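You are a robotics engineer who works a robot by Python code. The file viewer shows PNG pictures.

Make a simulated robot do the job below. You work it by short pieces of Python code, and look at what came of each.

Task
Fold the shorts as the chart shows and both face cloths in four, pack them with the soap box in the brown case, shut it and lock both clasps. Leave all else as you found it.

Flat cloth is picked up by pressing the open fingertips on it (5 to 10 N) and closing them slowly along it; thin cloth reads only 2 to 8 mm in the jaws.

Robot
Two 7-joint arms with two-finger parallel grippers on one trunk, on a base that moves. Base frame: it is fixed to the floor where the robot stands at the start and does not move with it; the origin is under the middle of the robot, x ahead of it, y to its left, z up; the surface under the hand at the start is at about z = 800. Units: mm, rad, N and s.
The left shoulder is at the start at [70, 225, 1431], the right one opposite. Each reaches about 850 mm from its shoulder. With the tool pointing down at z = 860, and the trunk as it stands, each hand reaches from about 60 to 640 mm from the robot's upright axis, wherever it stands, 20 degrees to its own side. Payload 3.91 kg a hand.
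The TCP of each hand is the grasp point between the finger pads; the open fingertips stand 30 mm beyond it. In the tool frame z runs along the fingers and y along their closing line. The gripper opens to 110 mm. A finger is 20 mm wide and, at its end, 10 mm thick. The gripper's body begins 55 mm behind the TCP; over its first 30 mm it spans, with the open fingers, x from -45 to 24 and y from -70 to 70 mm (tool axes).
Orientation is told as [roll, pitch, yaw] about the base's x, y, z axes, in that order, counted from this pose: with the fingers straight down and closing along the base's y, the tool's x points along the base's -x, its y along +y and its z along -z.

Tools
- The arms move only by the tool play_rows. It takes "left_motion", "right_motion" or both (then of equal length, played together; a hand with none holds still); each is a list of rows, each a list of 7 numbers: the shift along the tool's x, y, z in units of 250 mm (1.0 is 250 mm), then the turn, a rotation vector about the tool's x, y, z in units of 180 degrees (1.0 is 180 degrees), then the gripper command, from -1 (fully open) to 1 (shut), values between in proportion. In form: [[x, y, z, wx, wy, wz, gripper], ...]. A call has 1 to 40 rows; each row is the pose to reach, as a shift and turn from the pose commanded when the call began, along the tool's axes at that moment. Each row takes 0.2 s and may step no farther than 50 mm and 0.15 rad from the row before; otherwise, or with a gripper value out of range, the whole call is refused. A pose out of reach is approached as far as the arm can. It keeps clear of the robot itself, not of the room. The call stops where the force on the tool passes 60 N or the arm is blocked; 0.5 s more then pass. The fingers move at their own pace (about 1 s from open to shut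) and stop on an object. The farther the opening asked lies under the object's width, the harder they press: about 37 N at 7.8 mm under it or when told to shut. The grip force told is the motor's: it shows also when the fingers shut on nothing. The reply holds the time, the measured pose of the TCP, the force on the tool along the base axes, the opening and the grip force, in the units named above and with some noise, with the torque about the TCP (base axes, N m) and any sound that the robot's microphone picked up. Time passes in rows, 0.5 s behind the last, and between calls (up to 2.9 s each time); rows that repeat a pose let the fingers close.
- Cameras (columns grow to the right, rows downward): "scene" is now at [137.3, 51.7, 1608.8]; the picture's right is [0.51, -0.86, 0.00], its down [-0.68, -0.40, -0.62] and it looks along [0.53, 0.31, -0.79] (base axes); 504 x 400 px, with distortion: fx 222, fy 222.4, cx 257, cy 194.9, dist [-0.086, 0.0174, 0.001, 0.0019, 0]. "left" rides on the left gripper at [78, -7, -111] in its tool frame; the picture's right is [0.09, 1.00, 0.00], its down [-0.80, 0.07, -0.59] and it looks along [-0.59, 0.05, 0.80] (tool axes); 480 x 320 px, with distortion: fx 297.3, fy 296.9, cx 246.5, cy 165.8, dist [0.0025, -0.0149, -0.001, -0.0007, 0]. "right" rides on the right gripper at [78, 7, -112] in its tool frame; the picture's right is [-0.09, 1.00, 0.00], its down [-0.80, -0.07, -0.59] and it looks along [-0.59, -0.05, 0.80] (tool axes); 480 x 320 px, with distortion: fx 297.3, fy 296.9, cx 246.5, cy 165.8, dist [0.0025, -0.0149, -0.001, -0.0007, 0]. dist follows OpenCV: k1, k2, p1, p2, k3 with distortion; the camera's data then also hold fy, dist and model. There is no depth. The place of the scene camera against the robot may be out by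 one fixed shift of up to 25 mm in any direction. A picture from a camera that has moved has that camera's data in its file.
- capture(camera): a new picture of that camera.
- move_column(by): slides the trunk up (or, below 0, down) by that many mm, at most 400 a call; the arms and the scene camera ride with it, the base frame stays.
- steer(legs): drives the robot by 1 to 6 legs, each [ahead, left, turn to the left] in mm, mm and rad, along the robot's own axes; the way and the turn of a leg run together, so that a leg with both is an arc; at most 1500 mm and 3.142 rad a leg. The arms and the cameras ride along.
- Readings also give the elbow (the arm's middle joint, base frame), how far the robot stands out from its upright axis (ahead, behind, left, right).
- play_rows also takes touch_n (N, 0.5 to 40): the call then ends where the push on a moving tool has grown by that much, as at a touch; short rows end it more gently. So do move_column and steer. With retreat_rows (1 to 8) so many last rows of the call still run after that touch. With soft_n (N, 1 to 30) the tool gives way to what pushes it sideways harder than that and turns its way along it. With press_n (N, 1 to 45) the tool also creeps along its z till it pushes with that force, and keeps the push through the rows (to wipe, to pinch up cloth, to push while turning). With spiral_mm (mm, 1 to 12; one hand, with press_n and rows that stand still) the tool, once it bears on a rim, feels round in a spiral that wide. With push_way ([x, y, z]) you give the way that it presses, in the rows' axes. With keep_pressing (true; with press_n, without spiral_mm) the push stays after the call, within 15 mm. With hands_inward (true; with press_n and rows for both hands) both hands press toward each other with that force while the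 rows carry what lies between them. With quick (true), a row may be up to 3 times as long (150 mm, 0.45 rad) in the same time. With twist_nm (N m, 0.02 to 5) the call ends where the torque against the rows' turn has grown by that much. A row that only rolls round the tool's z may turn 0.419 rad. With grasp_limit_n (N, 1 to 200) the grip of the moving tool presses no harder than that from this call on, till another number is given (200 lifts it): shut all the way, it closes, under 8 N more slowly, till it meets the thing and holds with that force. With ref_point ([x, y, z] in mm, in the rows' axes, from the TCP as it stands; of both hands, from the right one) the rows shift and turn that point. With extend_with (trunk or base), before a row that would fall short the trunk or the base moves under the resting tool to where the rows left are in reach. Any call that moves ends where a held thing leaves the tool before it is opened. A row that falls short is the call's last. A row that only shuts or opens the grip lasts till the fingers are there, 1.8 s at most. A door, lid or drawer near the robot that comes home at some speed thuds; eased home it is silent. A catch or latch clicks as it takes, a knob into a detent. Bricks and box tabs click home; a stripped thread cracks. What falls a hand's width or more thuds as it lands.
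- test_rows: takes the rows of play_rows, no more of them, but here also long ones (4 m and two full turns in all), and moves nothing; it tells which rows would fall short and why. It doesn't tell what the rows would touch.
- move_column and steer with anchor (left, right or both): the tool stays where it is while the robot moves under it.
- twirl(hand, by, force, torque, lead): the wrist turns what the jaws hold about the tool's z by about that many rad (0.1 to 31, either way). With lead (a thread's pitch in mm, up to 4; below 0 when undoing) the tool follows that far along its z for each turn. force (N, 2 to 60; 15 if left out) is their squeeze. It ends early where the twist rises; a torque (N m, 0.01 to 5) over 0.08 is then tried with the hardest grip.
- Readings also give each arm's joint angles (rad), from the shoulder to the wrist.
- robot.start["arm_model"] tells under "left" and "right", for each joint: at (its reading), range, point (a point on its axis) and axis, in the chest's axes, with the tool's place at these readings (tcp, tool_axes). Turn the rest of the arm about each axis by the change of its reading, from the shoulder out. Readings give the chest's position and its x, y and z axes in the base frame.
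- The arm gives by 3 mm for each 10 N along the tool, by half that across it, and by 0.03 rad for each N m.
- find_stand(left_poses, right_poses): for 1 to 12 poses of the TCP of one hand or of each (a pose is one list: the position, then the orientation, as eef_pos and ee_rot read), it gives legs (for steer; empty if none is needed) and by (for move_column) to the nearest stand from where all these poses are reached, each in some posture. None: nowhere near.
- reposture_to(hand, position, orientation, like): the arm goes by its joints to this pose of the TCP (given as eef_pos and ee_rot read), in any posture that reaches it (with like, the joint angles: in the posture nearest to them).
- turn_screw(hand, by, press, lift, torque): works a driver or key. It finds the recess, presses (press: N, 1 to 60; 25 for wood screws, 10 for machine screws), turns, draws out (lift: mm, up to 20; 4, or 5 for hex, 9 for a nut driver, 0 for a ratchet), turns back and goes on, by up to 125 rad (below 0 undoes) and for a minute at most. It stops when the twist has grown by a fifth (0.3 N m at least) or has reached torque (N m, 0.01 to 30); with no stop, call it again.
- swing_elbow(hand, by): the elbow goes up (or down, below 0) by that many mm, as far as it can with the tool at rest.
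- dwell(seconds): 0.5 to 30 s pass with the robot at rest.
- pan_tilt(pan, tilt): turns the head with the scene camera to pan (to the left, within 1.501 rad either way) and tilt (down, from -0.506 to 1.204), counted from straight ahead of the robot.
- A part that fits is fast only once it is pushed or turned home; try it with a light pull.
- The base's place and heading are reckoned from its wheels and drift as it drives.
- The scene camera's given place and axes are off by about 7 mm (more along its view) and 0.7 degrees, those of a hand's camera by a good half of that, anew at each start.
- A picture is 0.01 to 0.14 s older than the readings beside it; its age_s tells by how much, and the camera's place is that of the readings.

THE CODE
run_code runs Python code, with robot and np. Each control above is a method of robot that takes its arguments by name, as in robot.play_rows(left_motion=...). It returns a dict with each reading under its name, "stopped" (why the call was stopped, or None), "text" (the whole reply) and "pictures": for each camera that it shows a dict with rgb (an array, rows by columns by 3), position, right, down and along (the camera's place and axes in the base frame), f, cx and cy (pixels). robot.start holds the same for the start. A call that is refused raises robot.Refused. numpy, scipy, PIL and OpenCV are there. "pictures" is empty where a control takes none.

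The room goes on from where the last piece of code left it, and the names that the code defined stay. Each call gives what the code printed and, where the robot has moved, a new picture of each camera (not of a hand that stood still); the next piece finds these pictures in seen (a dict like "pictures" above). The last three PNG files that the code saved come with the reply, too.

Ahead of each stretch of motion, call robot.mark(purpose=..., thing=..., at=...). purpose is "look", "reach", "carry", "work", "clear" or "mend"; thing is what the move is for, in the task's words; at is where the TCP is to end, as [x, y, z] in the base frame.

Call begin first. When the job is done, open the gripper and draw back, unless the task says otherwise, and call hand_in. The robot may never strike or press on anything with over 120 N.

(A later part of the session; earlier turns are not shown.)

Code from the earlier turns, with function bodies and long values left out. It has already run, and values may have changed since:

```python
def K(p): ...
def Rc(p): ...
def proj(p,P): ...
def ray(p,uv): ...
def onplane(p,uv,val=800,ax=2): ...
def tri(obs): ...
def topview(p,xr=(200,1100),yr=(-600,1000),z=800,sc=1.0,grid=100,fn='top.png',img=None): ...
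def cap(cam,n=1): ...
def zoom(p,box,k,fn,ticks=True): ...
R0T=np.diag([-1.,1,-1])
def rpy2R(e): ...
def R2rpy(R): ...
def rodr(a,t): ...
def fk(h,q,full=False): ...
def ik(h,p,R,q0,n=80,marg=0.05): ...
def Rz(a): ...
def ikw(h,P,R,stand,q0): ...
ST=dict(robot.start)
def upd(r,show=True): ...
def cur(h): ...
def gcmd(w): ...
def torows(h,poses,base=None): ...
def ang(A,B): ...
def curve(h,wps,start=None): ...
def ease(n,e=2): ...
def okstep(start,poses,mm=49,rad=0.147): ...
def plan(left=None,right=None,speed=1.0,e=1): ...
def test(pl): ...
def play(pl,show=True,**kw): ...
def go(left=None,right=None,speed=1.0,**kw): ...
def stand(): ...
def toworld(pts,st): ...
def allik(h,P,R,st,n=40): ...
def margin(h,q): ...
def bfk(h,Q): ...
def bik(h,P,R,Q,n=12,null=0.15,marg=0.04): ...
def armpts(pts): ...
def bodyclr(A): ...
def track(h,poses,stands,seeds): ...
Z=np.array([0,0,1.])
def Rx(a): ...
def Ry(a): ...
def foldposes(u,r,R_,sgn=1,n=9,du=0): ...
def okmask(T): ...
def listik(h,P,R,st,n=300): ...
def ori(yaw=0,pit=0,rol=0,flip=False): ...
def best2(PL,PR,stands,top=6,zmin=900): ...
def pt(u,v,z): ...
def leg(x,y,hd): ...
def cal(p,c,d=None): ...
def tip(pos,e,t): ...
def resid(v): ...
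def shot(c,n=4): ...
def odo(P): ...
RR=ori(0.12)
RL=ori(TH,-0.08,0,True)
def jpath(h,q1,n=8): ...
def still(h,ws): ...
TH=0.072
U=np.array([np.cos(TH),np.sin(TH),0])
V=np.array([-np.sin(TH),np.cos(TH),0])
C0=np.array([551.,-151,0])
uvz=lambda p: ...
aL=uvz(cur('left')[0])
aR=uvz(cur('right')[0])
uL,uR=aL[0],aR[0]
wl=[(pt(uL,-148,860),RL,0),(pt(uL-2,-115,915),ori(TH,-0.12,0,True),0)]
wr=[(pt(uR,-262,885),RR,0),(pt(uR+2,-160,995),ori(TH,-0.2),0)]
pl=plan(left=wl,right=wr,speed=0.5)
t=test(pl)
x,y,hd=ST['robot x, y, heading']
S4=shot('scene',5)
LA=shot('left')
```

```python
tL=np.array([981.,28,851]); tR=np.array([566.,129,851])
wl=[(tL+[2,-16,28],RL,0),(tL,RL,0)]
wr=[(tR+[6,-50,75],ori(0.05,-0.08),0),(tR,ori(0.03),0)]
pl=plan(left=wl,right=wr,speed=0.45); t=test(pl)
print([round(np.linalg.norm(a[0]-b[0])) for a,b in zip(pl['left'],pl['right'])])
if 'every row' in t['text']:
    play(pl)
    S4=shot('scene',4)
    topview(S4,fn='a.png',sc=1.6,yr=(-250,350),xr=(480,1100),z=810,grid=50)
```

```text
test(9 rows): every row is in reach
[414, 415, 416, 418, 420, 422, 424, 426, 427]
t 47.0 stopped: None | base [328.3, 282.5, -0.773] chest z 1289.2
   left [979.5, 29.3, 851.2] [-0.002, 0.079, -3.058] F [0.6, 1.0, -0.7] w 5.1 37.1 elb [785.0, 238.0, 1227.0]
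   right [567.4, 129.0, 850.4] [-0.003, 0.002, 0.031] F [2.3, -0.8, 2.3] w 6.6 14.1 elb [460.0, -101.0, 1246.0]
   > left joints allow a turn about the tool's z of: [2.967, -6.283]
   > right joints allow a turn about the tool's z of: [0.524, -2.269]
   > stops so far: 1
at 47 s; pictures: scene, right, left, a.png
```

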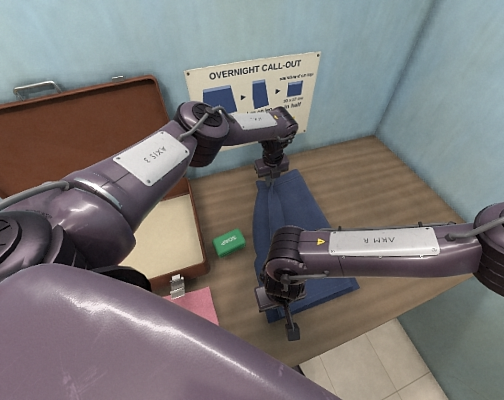

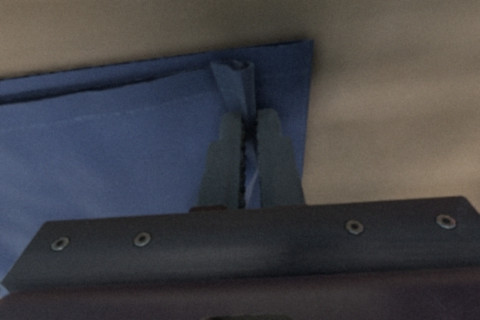

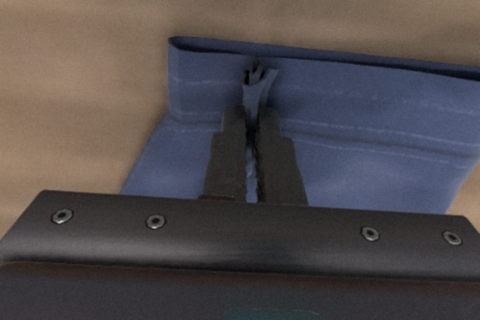

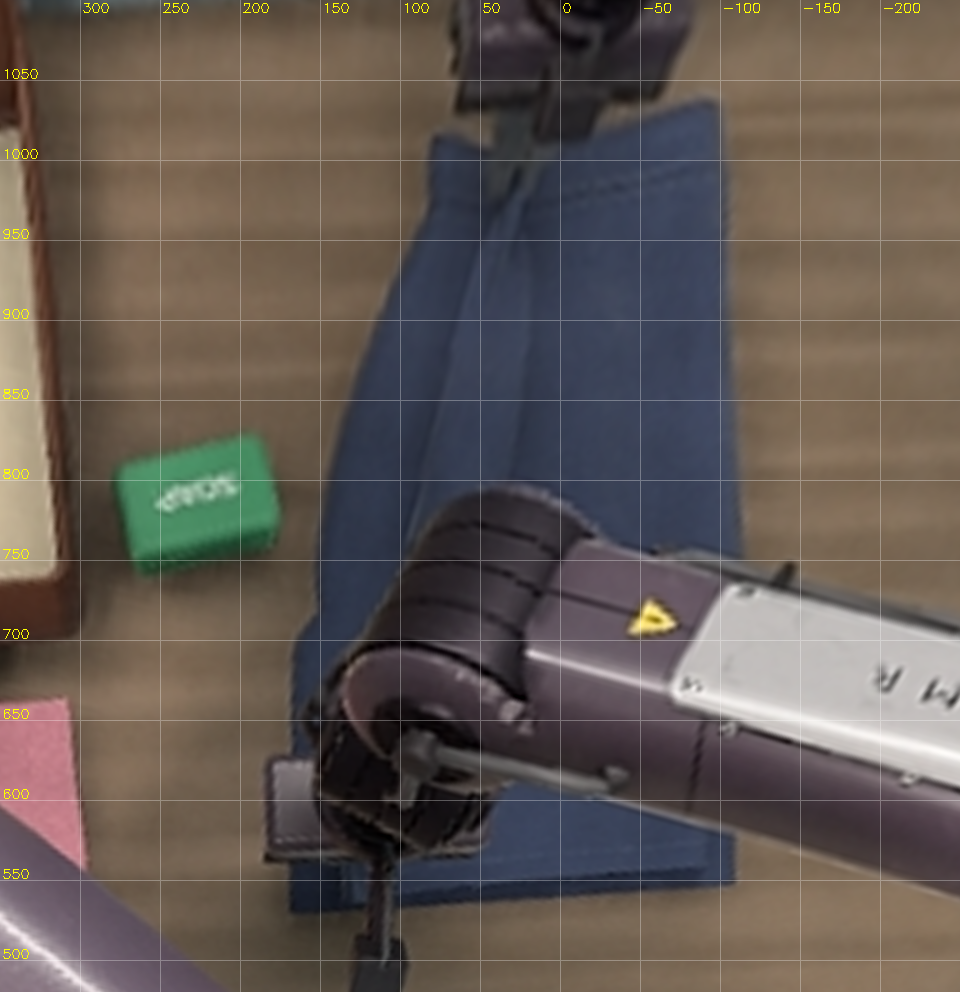

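```python
robot.mark(purpose="clear",thing="shorts",at=(tR+[0,0,110]).tolist())
dl=np.array([0,-9,0.])
pl={'left':[(tL+dl*0.6,RL,0),(tL+dl,RL,0),(tL+dl,RL,100)],'right':[(tR+dl*0.6,ori(0.03),0),(tR+dl,ori(0.03),0),(tR+dl,ori(0.03),100)]}
for k in (15,45,80,100):
    pl['left'].append((tL+dl+[-0.3*k,0,k],RL,100)); pl['right'].append((tR+dl+[0.2*k,-0.9*k,k*0.9],ori(0.03,-0.001*k),100))
print(okstep(cur('left'),pl['left']),okstep(cur('right'),pl['right'])); t=test(pl)
play(pl)
S4=shot('scene',4); LA=shot('left'); RA=shot('right')
topview(S4,fn='a.png',sc=1.6,yr=(-250,350),xr=(480,1100),z=810,grid=50)
zoom(LA,(0,0,480,220),3,'b.png'); zoom(RA,(0,0,480,220),3,'c.png')
```

```text
True True
test(7 rows): every row is in reach
t 50.5 stopped: None | base [328.3, 282.5, -0.773] chest z 1289.1
   left [951.2, 19.6, 951.6] [0.005, 0.079, -3.058] F [0.9, 0.3, 0.3] w 100.3 0.2 elb [812.0, 276.0, 1289.0]
   right [585.0, 30.1, 940.9] [0.004, -0.099, 0.03] F [0.0, -0.1, 0.5] w 99.8 0.1 elb [389.0, -173.0, 1317.0]
   > left joints allow a turn about the tool's z of: [3.142, -3.316]
   > right joints allow a turn about the tool's z of: [0.698, -5.76]
   > stops so far: 1
at 51 s; pictures: scene, right, left, a.png, b.png, c.png
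```

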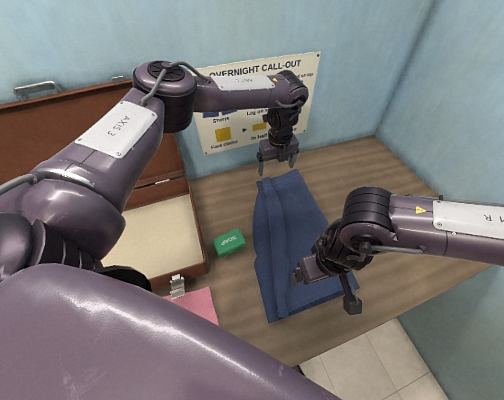

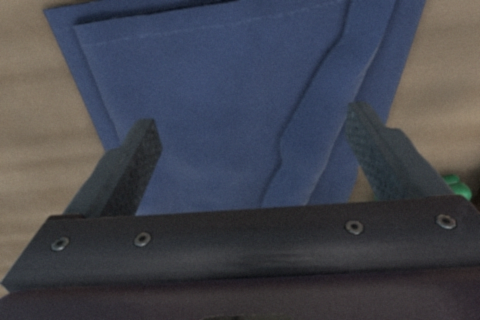

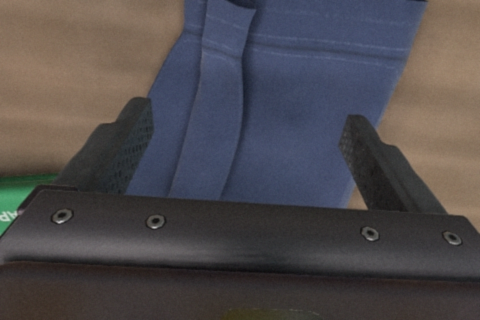

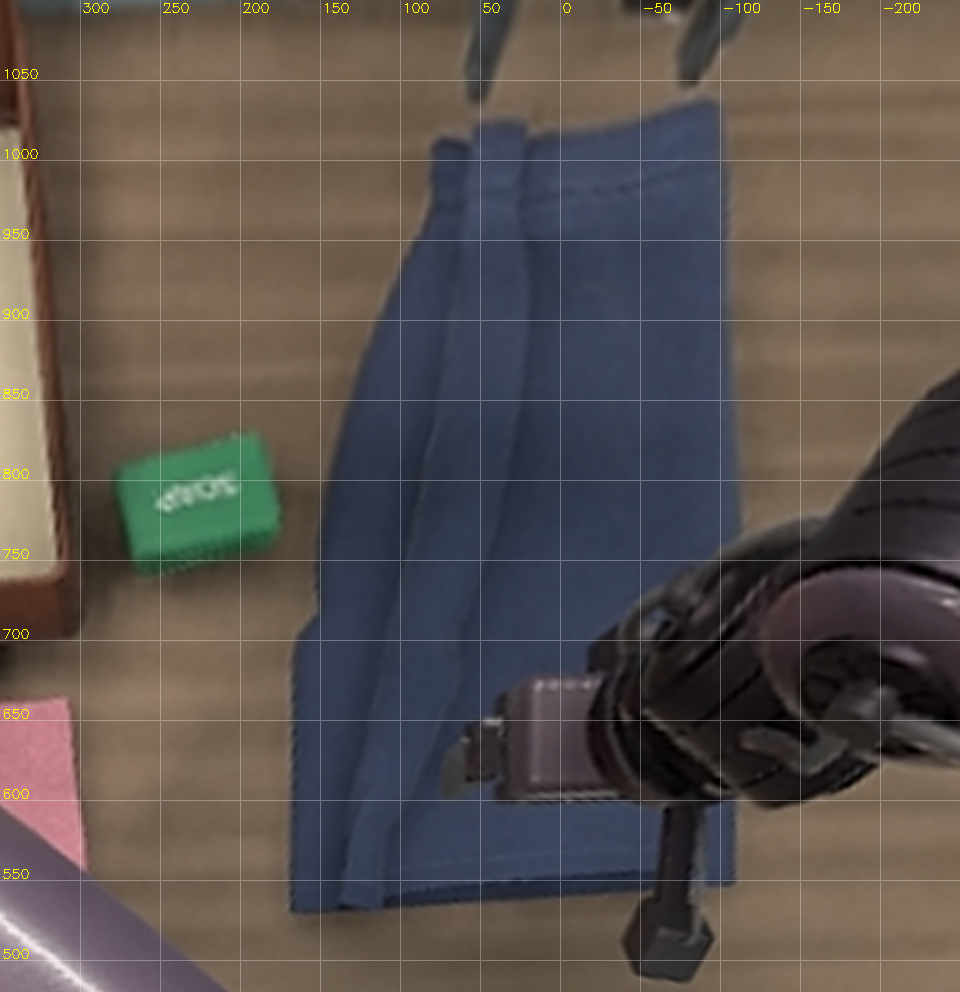

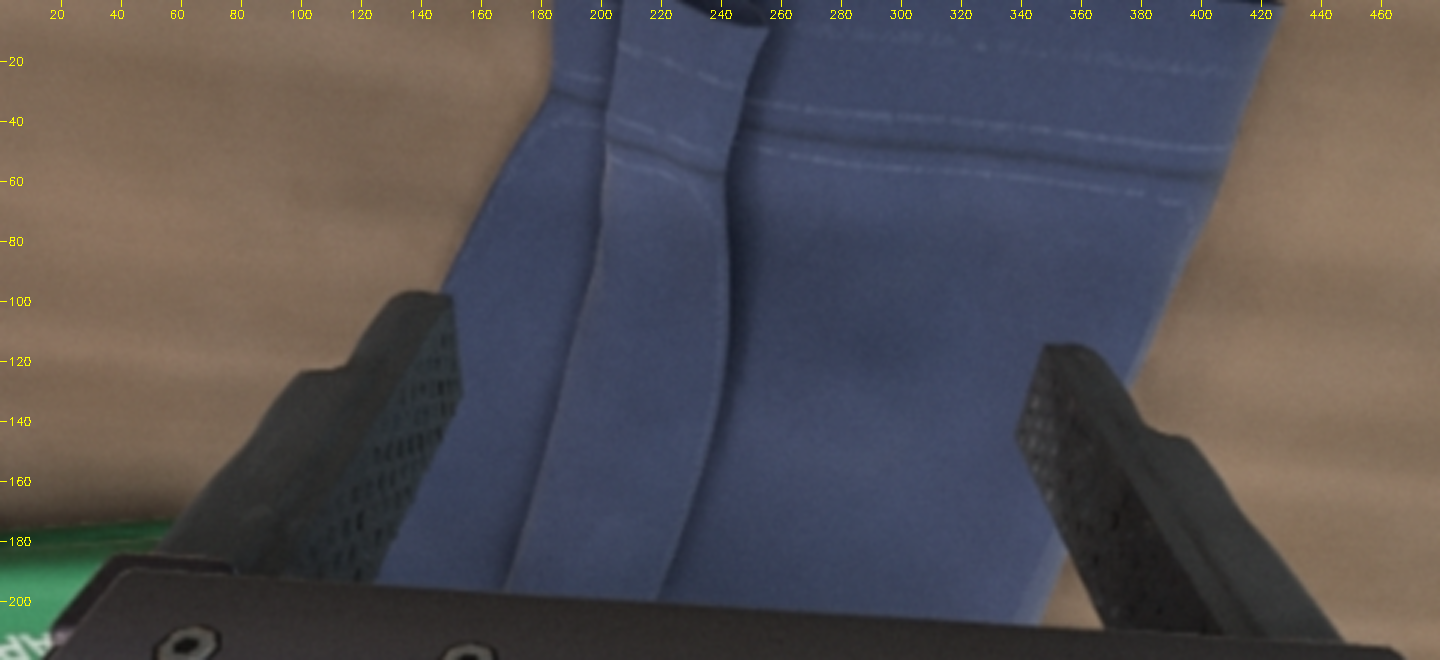

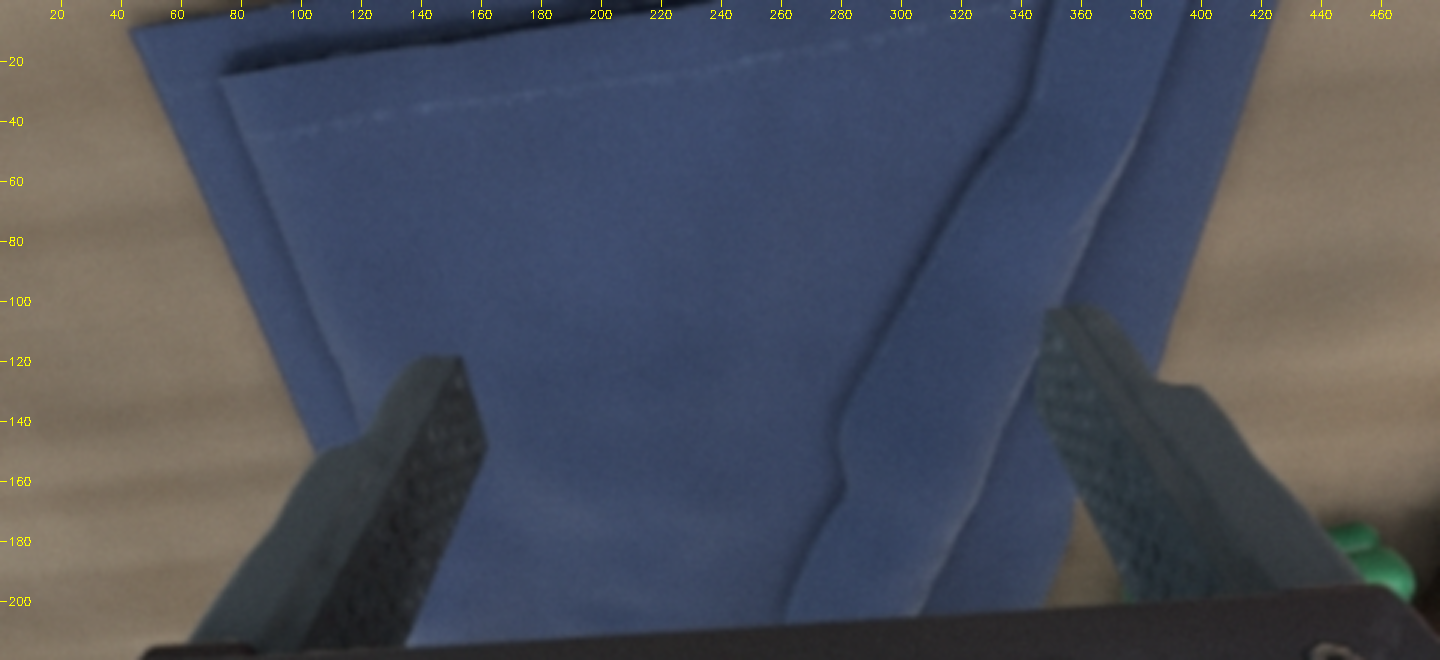

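```python
hp=np.pi/2
sR=np.array([638.,56,0]); eR=np.array([655.,180,0]); sL=np.array([900.,-2,0]); eL=np.array([920.,132,0])
zs=838.5
wl=[(sL+Z*885,ori(hp),110),(sL+Z*zs,ori(hp),110)]; wr=[(sR+Z*885,ori(hp-0.25),110),(sR+Z*zs,ori(hp-0.25),110)]
pl=plan(left=wl,right=wr,speed=0.9)
t=test(plan(left=wl+[(eL+Z*zs,ori(hp-0.3),110)],right=wr+[(eR+Z*zs,ori(hp-0.05),110)]))
if 'every row' in t['text']:
    robot.mark(purpose="mend",thing="doubled-back side seam of the shorts",at=(eR+Z*zs).tolist())
    play(pl)
    LA=shot('left'); RA=shot('right'); zoom(LA,(0,0,480,220),3,'b.png'); zoom(RA,(0,0,480,220),3,'c.png')
```

```text
test(23 rows): every row is in reach
t 54.5 stopped: None | base [328.3, 282.5, -0.773] chest z 1289.7
   left [900.1, -2.4, 837.8] [0.0, 0.0, 1.569] F [-0.6, -1.2, 1.3] w 107.4 0.2 elb [783.1, 230.0, 1246.0]
   right [638.5, 54.7, 839.1] [-0.002, 0.0, 1.314] F [-0.8, 0.2, 0.4] w 109.8 0.1 elb [468.0, -95.0, 1282.0]
   > left joints allow a turn about the tool's z of: [1.571, -6.283]
   > right joints allow a turn about the tool's z of: [2.269, -1.571]
   > stops so far: 1
at 55 s; pictures: scene, right, left, b.png, c.png
```

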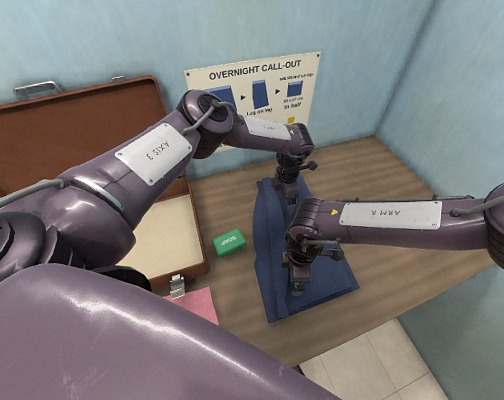

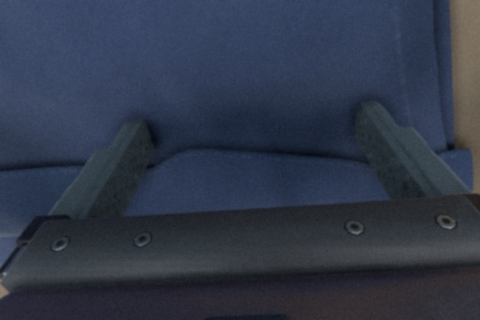

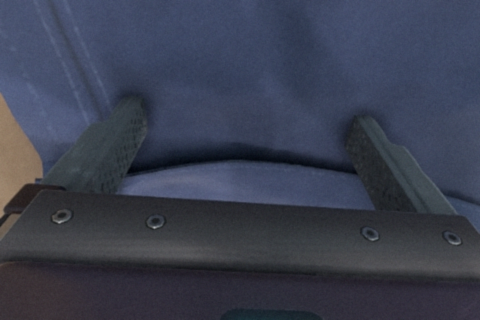

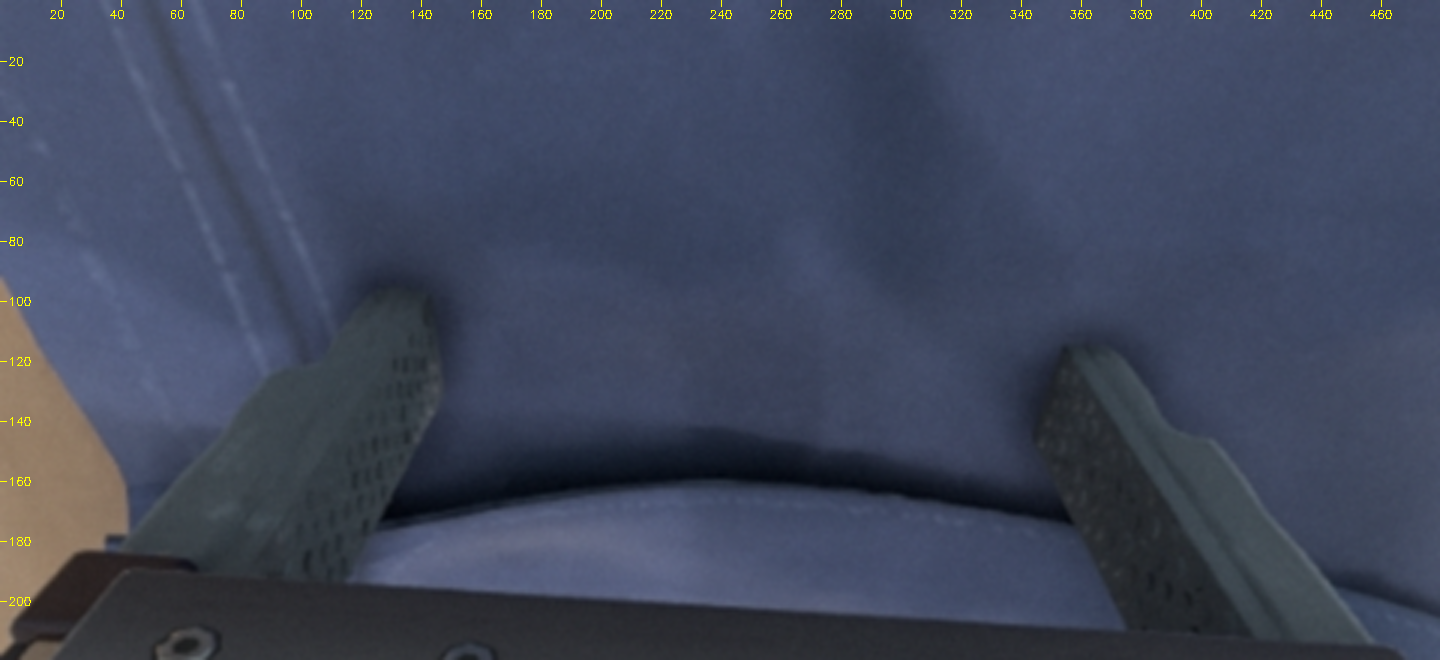

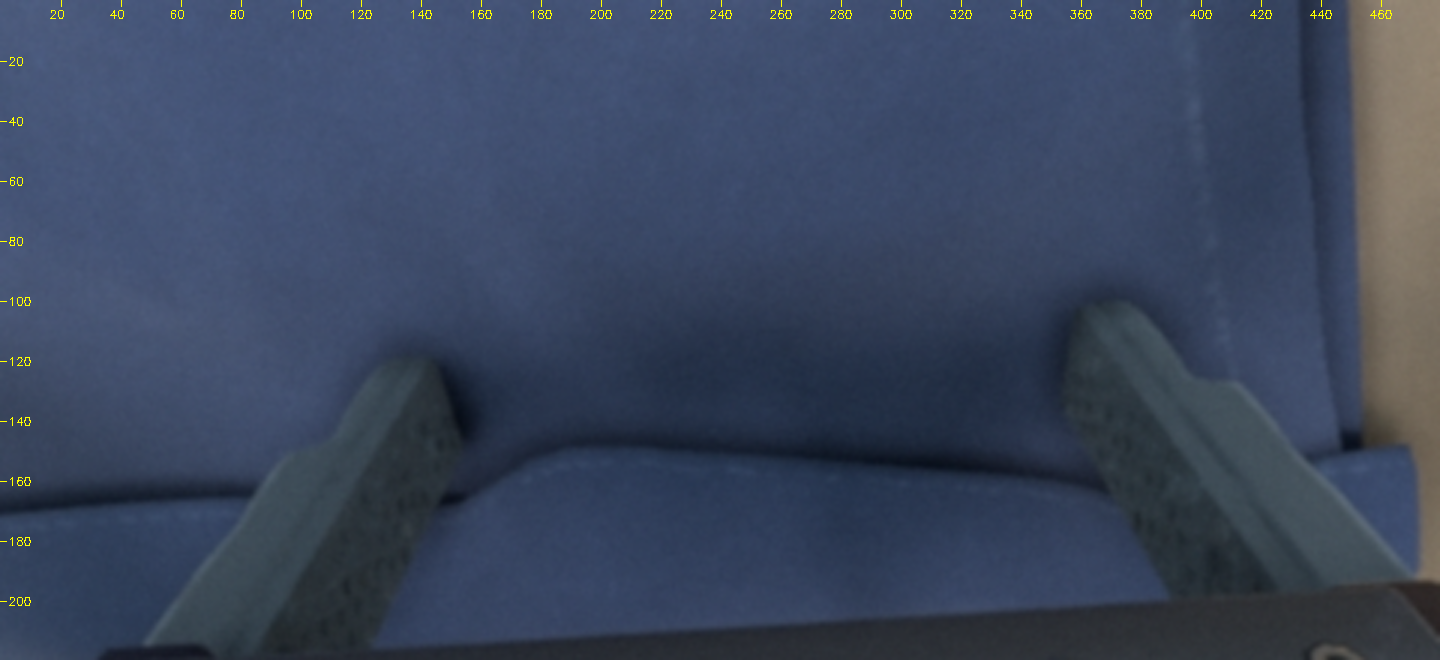

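```python
f=0.55
go(left=[(sL+(eL-sL)*f+Z*839,ori(hp-0.3*f),110)],right=[(sR+(eR-sR)*f+Z*838.5,ori(hp-0.25+0.2*f),110)],speed=0.25)
S4=shot('scene',3); topview(S4,fn='a.png',sc=1.6,yr=(-250,350),xr=(480,1100),z=810,grid=50)
```

```text
t 56.4 stopped: None | base [328.3, 282.5, -0.773] chest z 1289.6
   left [910.4, 71.6, 839.5] [0.0, -0.002, 1.408] F [0.7, 0.6, 0.9] w 107.4 0.0 elb [820.0, 301.0, 1262.0]
   right [647.4, 123.9, 838.8] [0.004, 0.003, 1.433] F [0.6, 0.7, 0.6] w 109.8 0.1 elb [479.0, -67.0, 1235.0]
   > left joints allow a turn about the tool's z of: [1.396, -5.411]
   > right joints allow a turn about the tool's z of: [2.269, -1.396]
   > stops so far: 1
at 56 s; pictures: scene, right, left, a.png
```

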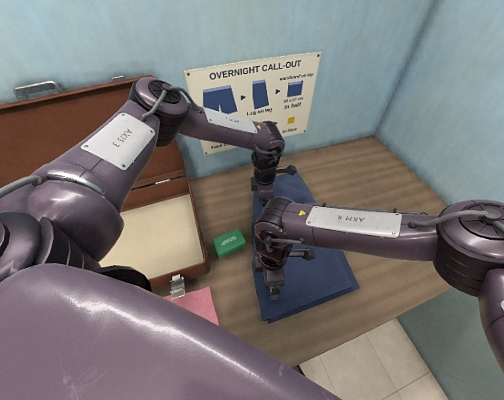

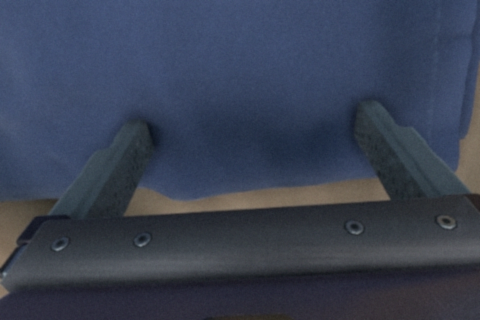

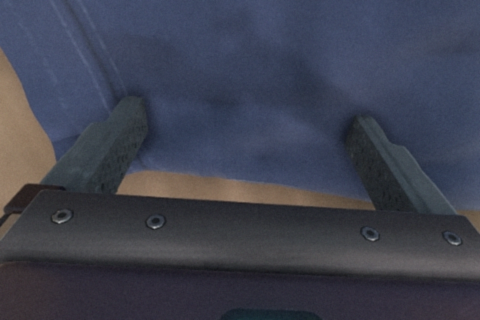

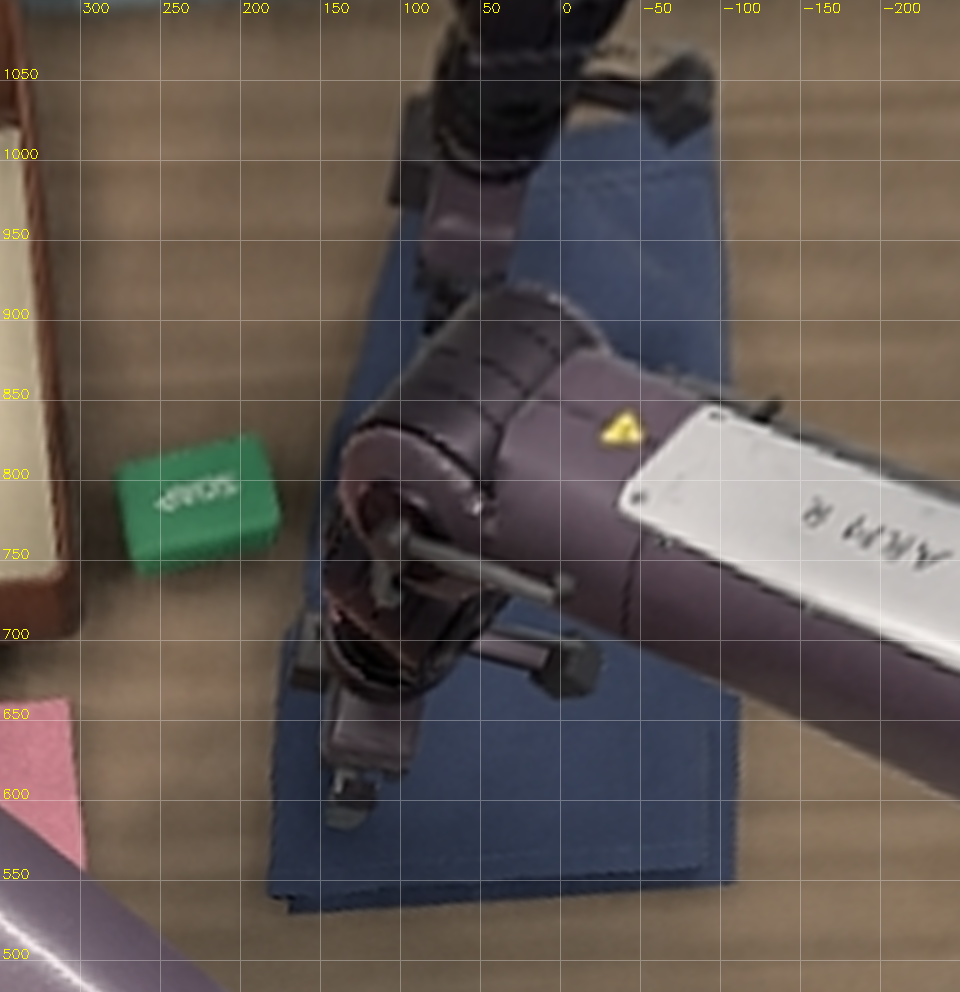

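```python
def rel(p,R=None,st=None):
    x,y,hd,z=stand() if st is None else st
    P=Rz(hd)@np.array([p[0],p[1],0.])+[x,y,p[2]]
    return P if R is None else (P,Rz(hd)@R)
def pairR(hd,tilt=0.18,pit=0):
    return Rz(hd)@Ry(pit)@Rx(-tilt)@Rz(-hp)@R0T, Rz(hd)@Ry(pit)@Rx(tilt)@Rz(hp)@R0T
hd=stand()[2]
RLp,RRp=pairR(hd)
pL,RLc=cur('left'); pR,RRc=cur('right')
wl=[(pL+Z*45,RLc,110),(pL+[-30,-70,110],ori(2.9),90),(rel([610,85,960]),RLp,70)]
wr=[(pR+Z*45,RRc,110),(pR+[-10,-170,110],ori(1.2),90),(rel([610,-85,960]),RRp,70)]
pl=plan(left=wl,right=wr,speed=1.0); t=test(pl)
print([round(np.linalg.norm(a[0]-b[0])) for a,b in zip(pl['left'],pl['right'])])
```

```text
test(20 rows): every row is in reach
[269, 269, 268, 266, 264, 261, 258, 256, 255, 254, 252, 250, 245, 237, 227, 215, 202, 189, 176, 170]
at 56 s; pictures: scene
```

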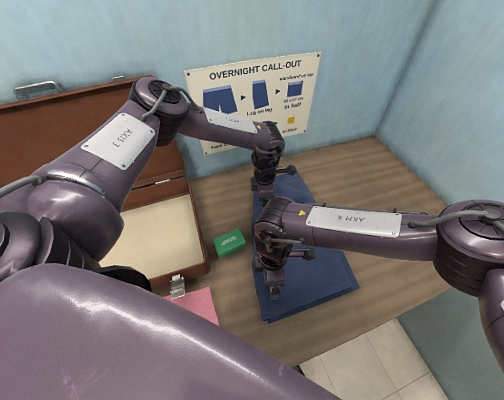

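```python
robot.mark(purpose="reach",thing="waistband of the shorts",at=[985,0,900])
play(pl)
S5=shot('scene',5); topview(S5,fn='a.png',sc=1.6,yr=(-250,350),xr=(480,1100),z=810,grid=50)
print(ST['left_joint angles'],ST['right_joint angles'])
```

```text
t 61.6 stopped: None | base [328.3, 282.5, -0.773] chest z 1291.2
   left [825.1, -82.3, 959.4] [-0.002, -0.18, -2.344] F [1.3, 0.5, 0.7] w 71.4 0.0 elb [788.0, 232.0, 1273.0]
   right [705.5, -203.7, 959.2] [-0.004, -0.183, 0.801] F [-0.8, -0.1, 0.9] w 70.7 0.1 elb [391.0, -173.0, 1292.0]
   > left joints allow a turn about the tool's z of: [4.189, -2.443]
   > right joints allow a turn about the tool's z of: [2.443, -4.189]
   > stops so far: 1
[1.518, 0.276, -1.733, 0.956, -1.276, 0.194, 0.71] [1.597, 0.244, -1.909, 0.997, -1.162, 0.323, 0.803]
at 62 s; pictures: scene, right, left, a.png
```

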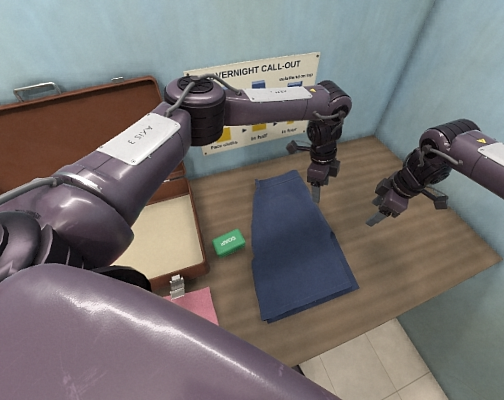

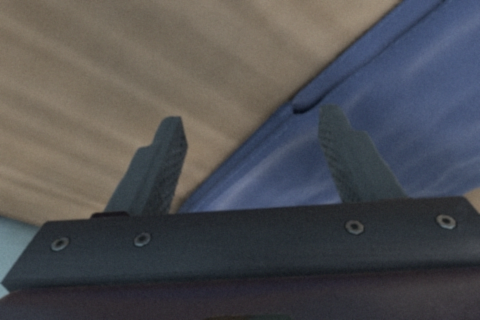

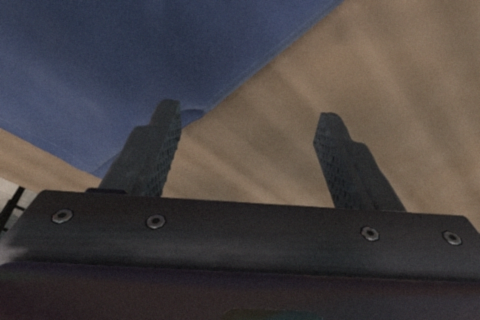

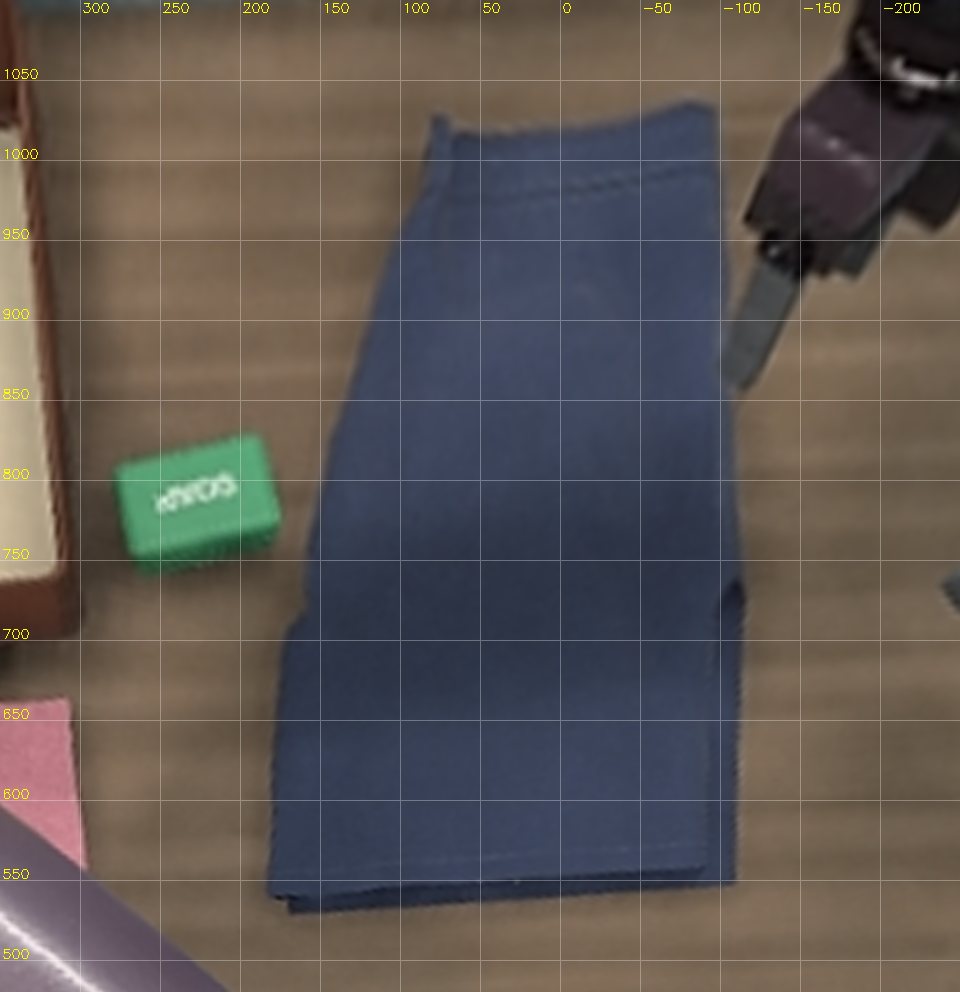

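```python
r=upd(robot.steer(legs=[leg(355,-25,0.07)]))
robot.mark(purpose="look",thing="shorts",at=cur('left')[0].tolist())
r=upd(robot.pan_tilt(pan=0.0,tilt=1.0),False)
S6=shot('scene',5); LA=shot('left'); RA=shot('right')
topview(S6,fn='a.png',sc=1.6,yr=(-250,350),xr=(480,1100),z=808,grid=50)
topview(LA,fn='b.png',sc=4,yr=(-130,130),xr=(880,1080),z=810,grid=20)
topview(RA,fn='c.png',sc=4,yr=(-130,130),xr=(880,1080),z=810,grid=20)
```

```text
t 64.7 stopped: None | base [352.5, -30.5, 0.077] chest z 1291.2
   left [956.3, 107.5, 959.4] [-0.002, -0.18, -1.491] F [0.0, 2.4, -0.1] w 71.4 0.0 elb [695.0, 285.0, 1273.0]
   right [968.7, -62.4, 959.1] [-0.002, -0.183, 1.654] F [-0.1, 0.8, 0.5] w 70.7 0.1 elb [740.0, -280.0, 1292.0]
   > stops so far: 1
at 66 s; pictures: scene, right, left, a.png, b.png, c.png
```

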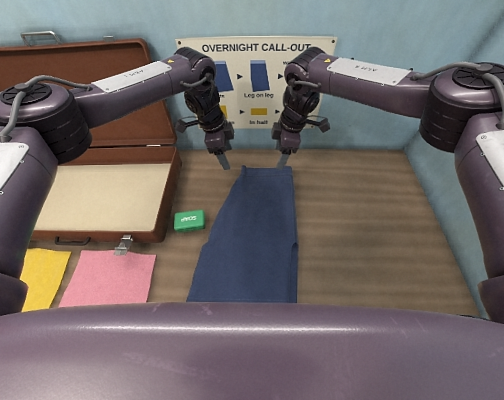

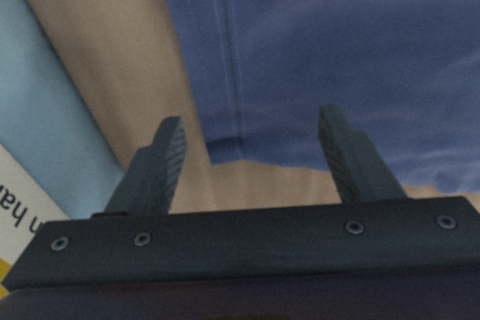

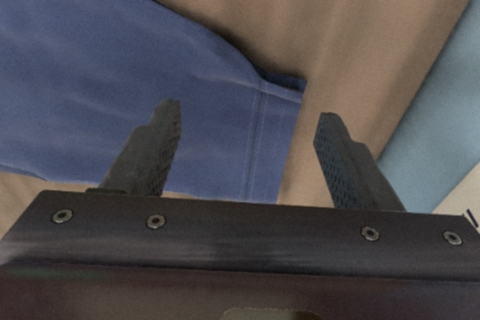

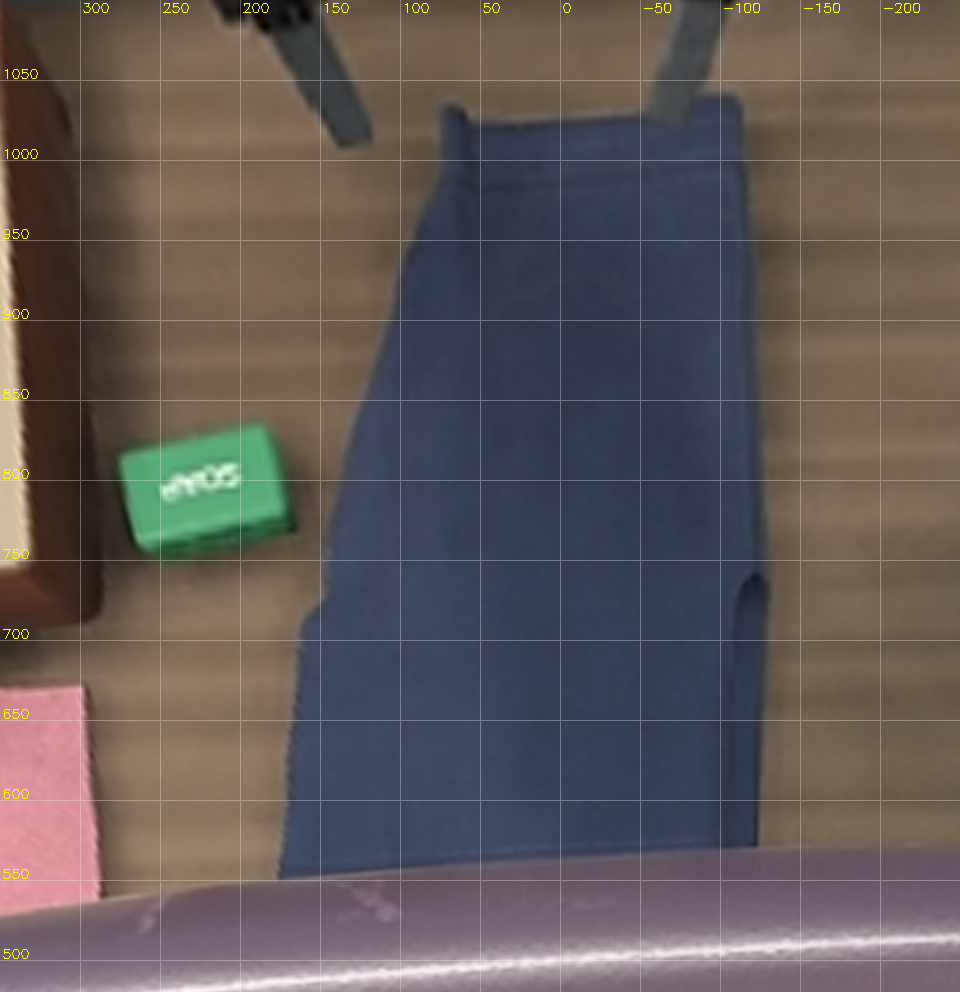

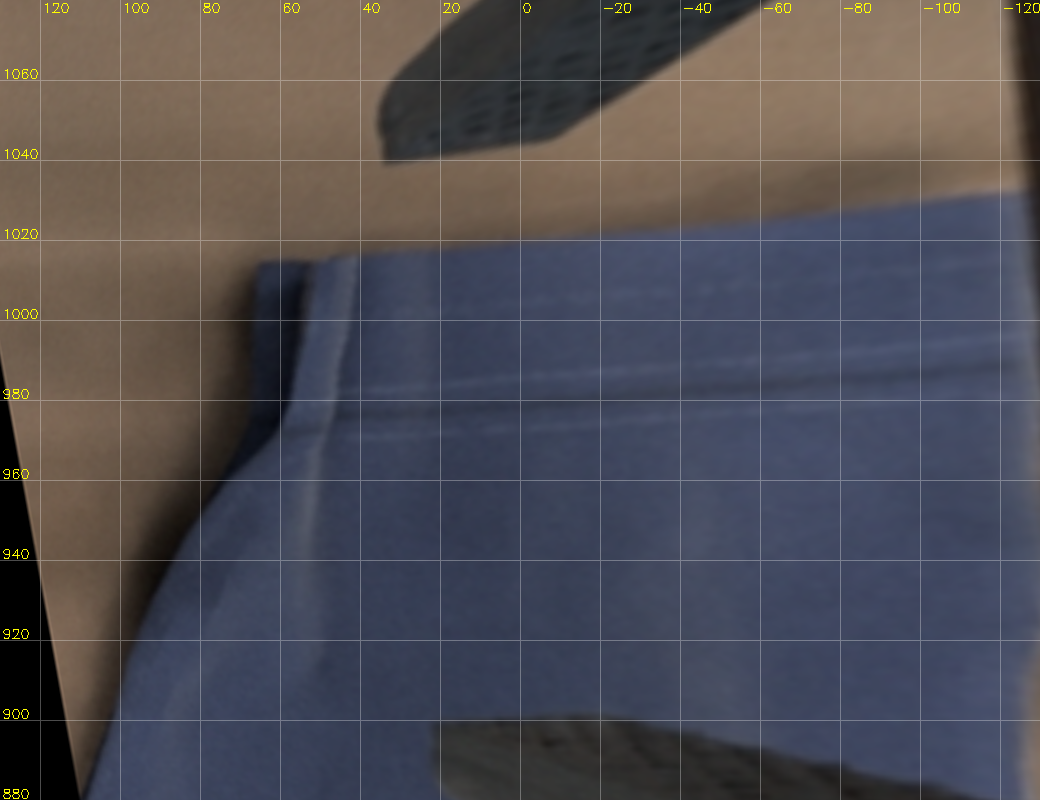

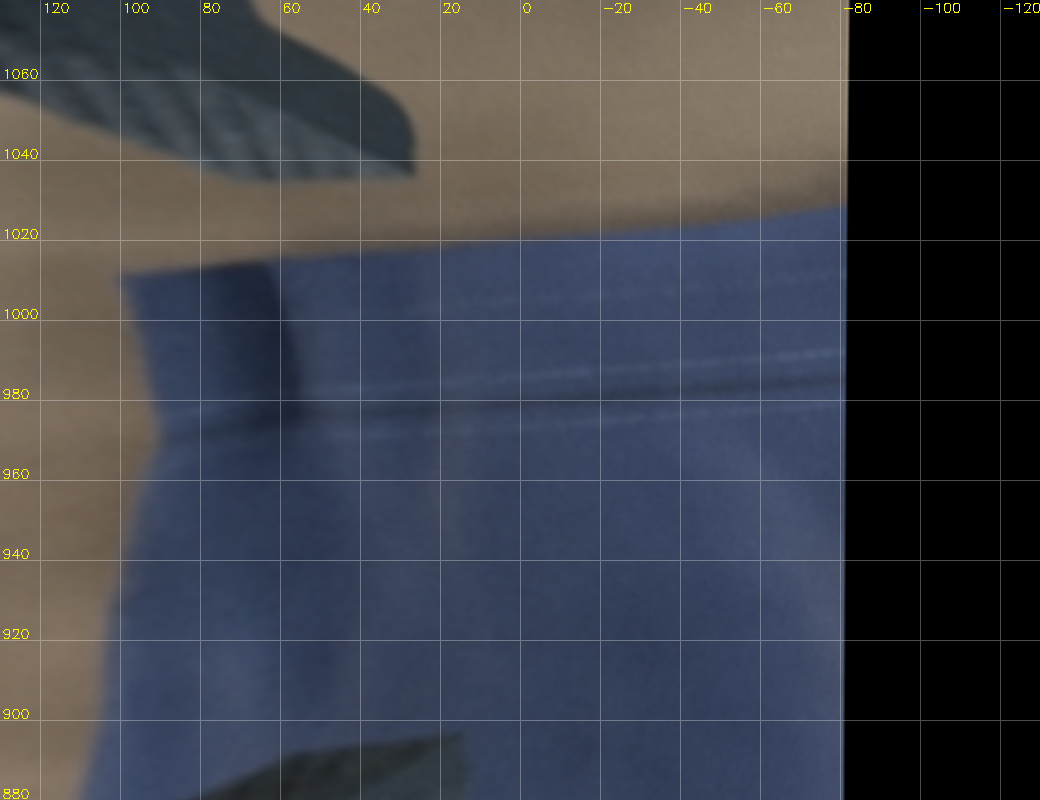

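```python
HD=0.085
RLp,RRp=pairR(HD)
gL=np.array([984.,52,0]); gR=np.array([992.,-93,0])
wl=[(gL+[0,-22,885],RLp,46),(gL+[0,-22,848],RLp,46),(gL+Z*840,RLp,46)]
wr=[(gR+[0,-12,885],RRp,46),(gR+[0,-4,850],RRp,46),(gR+Z*840,RRp,46)]
pl=plan(left=wl,right=wr,speed=0.5); t=test(pl)
if 'every row' in t['text']:
    robot.mark(purpose="reach",thing="waistband of the shorts",at=(gL+Z*837).tolist())
    play(pl)
    r=upd(robot.play_rows(left_motion=still('left',[46]*6),right_motion=still('right',[46]*6),press_n=8))
```

```text
test(9 rows): every row is in reach
t 68.4 stopped: None | base [352.6, -30.7, 0.077] chest z 1292.2
   left [986.5, 50.5, 839.5] [0.0, -0.18, -1.485] F [1.1, 1.6, -0.8] w 46.6 0.1 elb [690.0, 148.0, 1208.0]
   right [994.0, -92.3, 838.9] [0.0, -0.178, 1.658] F [0.6, 1.6, 1.8] w 45.8 0.0 elb [729.0, -216.0, 1214.0]
   > left joints allow a turn about the tool's z of: [4.189, -1.92]
   > right joints allow a turn about the tool's z of: [2.443, -4.014]
   > stops so far: 1
t 69.7 stopped: None | base [352.6, -30.7, 0.077] chest z 1292.2
   left [986.8, 50.3, 836.4] [0.003, -0.178, -1.485] F [-0.8, 1.9, 6.7] w 46.4 0.0 elb [687.0, 142.0, 1200.0]
   right [993.9, -92.1, 835.6] [0.002, -0.176, 1.656] F [-0.7, -0.3, 7.0] w 45.8 0.1 elb [726.0, -205.0, 1208.0]
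   > left joints allow a turn about the tool's z of: [4.014, -1.92]
   > right joints allow a turn about the tool's z of: [2.443, -4.014]
   > stops so far: 1
at 70 s; pictures: scene, right, left
```

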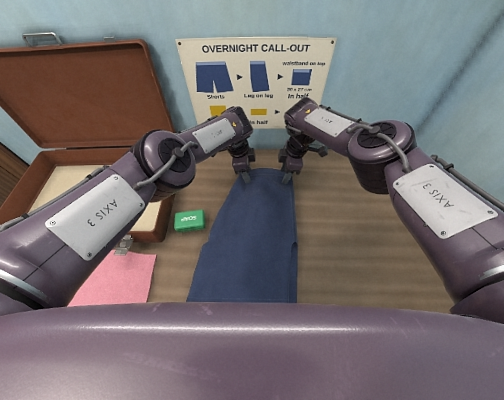

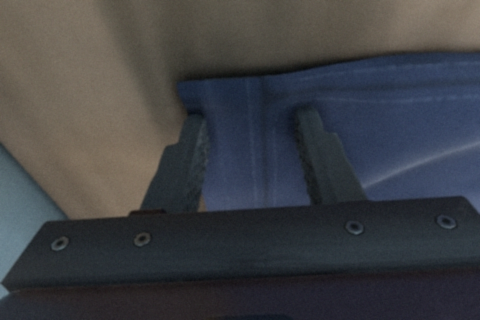

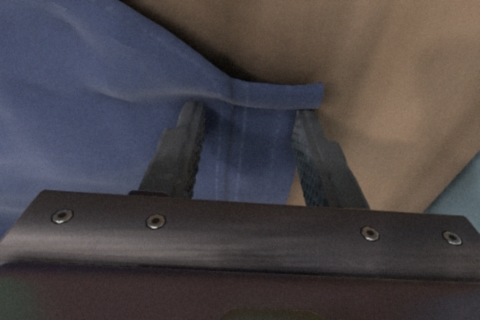

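```python
LA=shot('left'); RA=shot('right')
def drawtips(p,h,img=None):
    P,R=cur(h); w=ST[h+'_width']/2; out=[]
    for s in(1,-1):
        out.append([P+R@np.array([a,s*(w+b),30]) for a,b in((10,0),(-10,0),(-10,8),(10,8))])
    return out
for p,h,fn in((LA,'left','a.png'),(RA,'right','b.png')):
    im=np.clip((p['rgb']/255.)**0.7*255,0,255).astype(np.uint8); zoom(im,(150,50,360,215),6,fn)
print(onplane(LA,[(324,86),(297,160),(289,200)],808),onplane(RA,[(178,84),(200,190),(202,208)],808))
```

```text
[[1016.2   73.6  808. ]
 [1018.7   23.5  808. ]
 [1025.1  -15.4  808. ]] [[1026.3 -114.7  808. ]
 [1025.2  -36.7  808. ]
 [1026.2  -16.5  808. ]]
at 70 s; pictures: a.png, b.png
```

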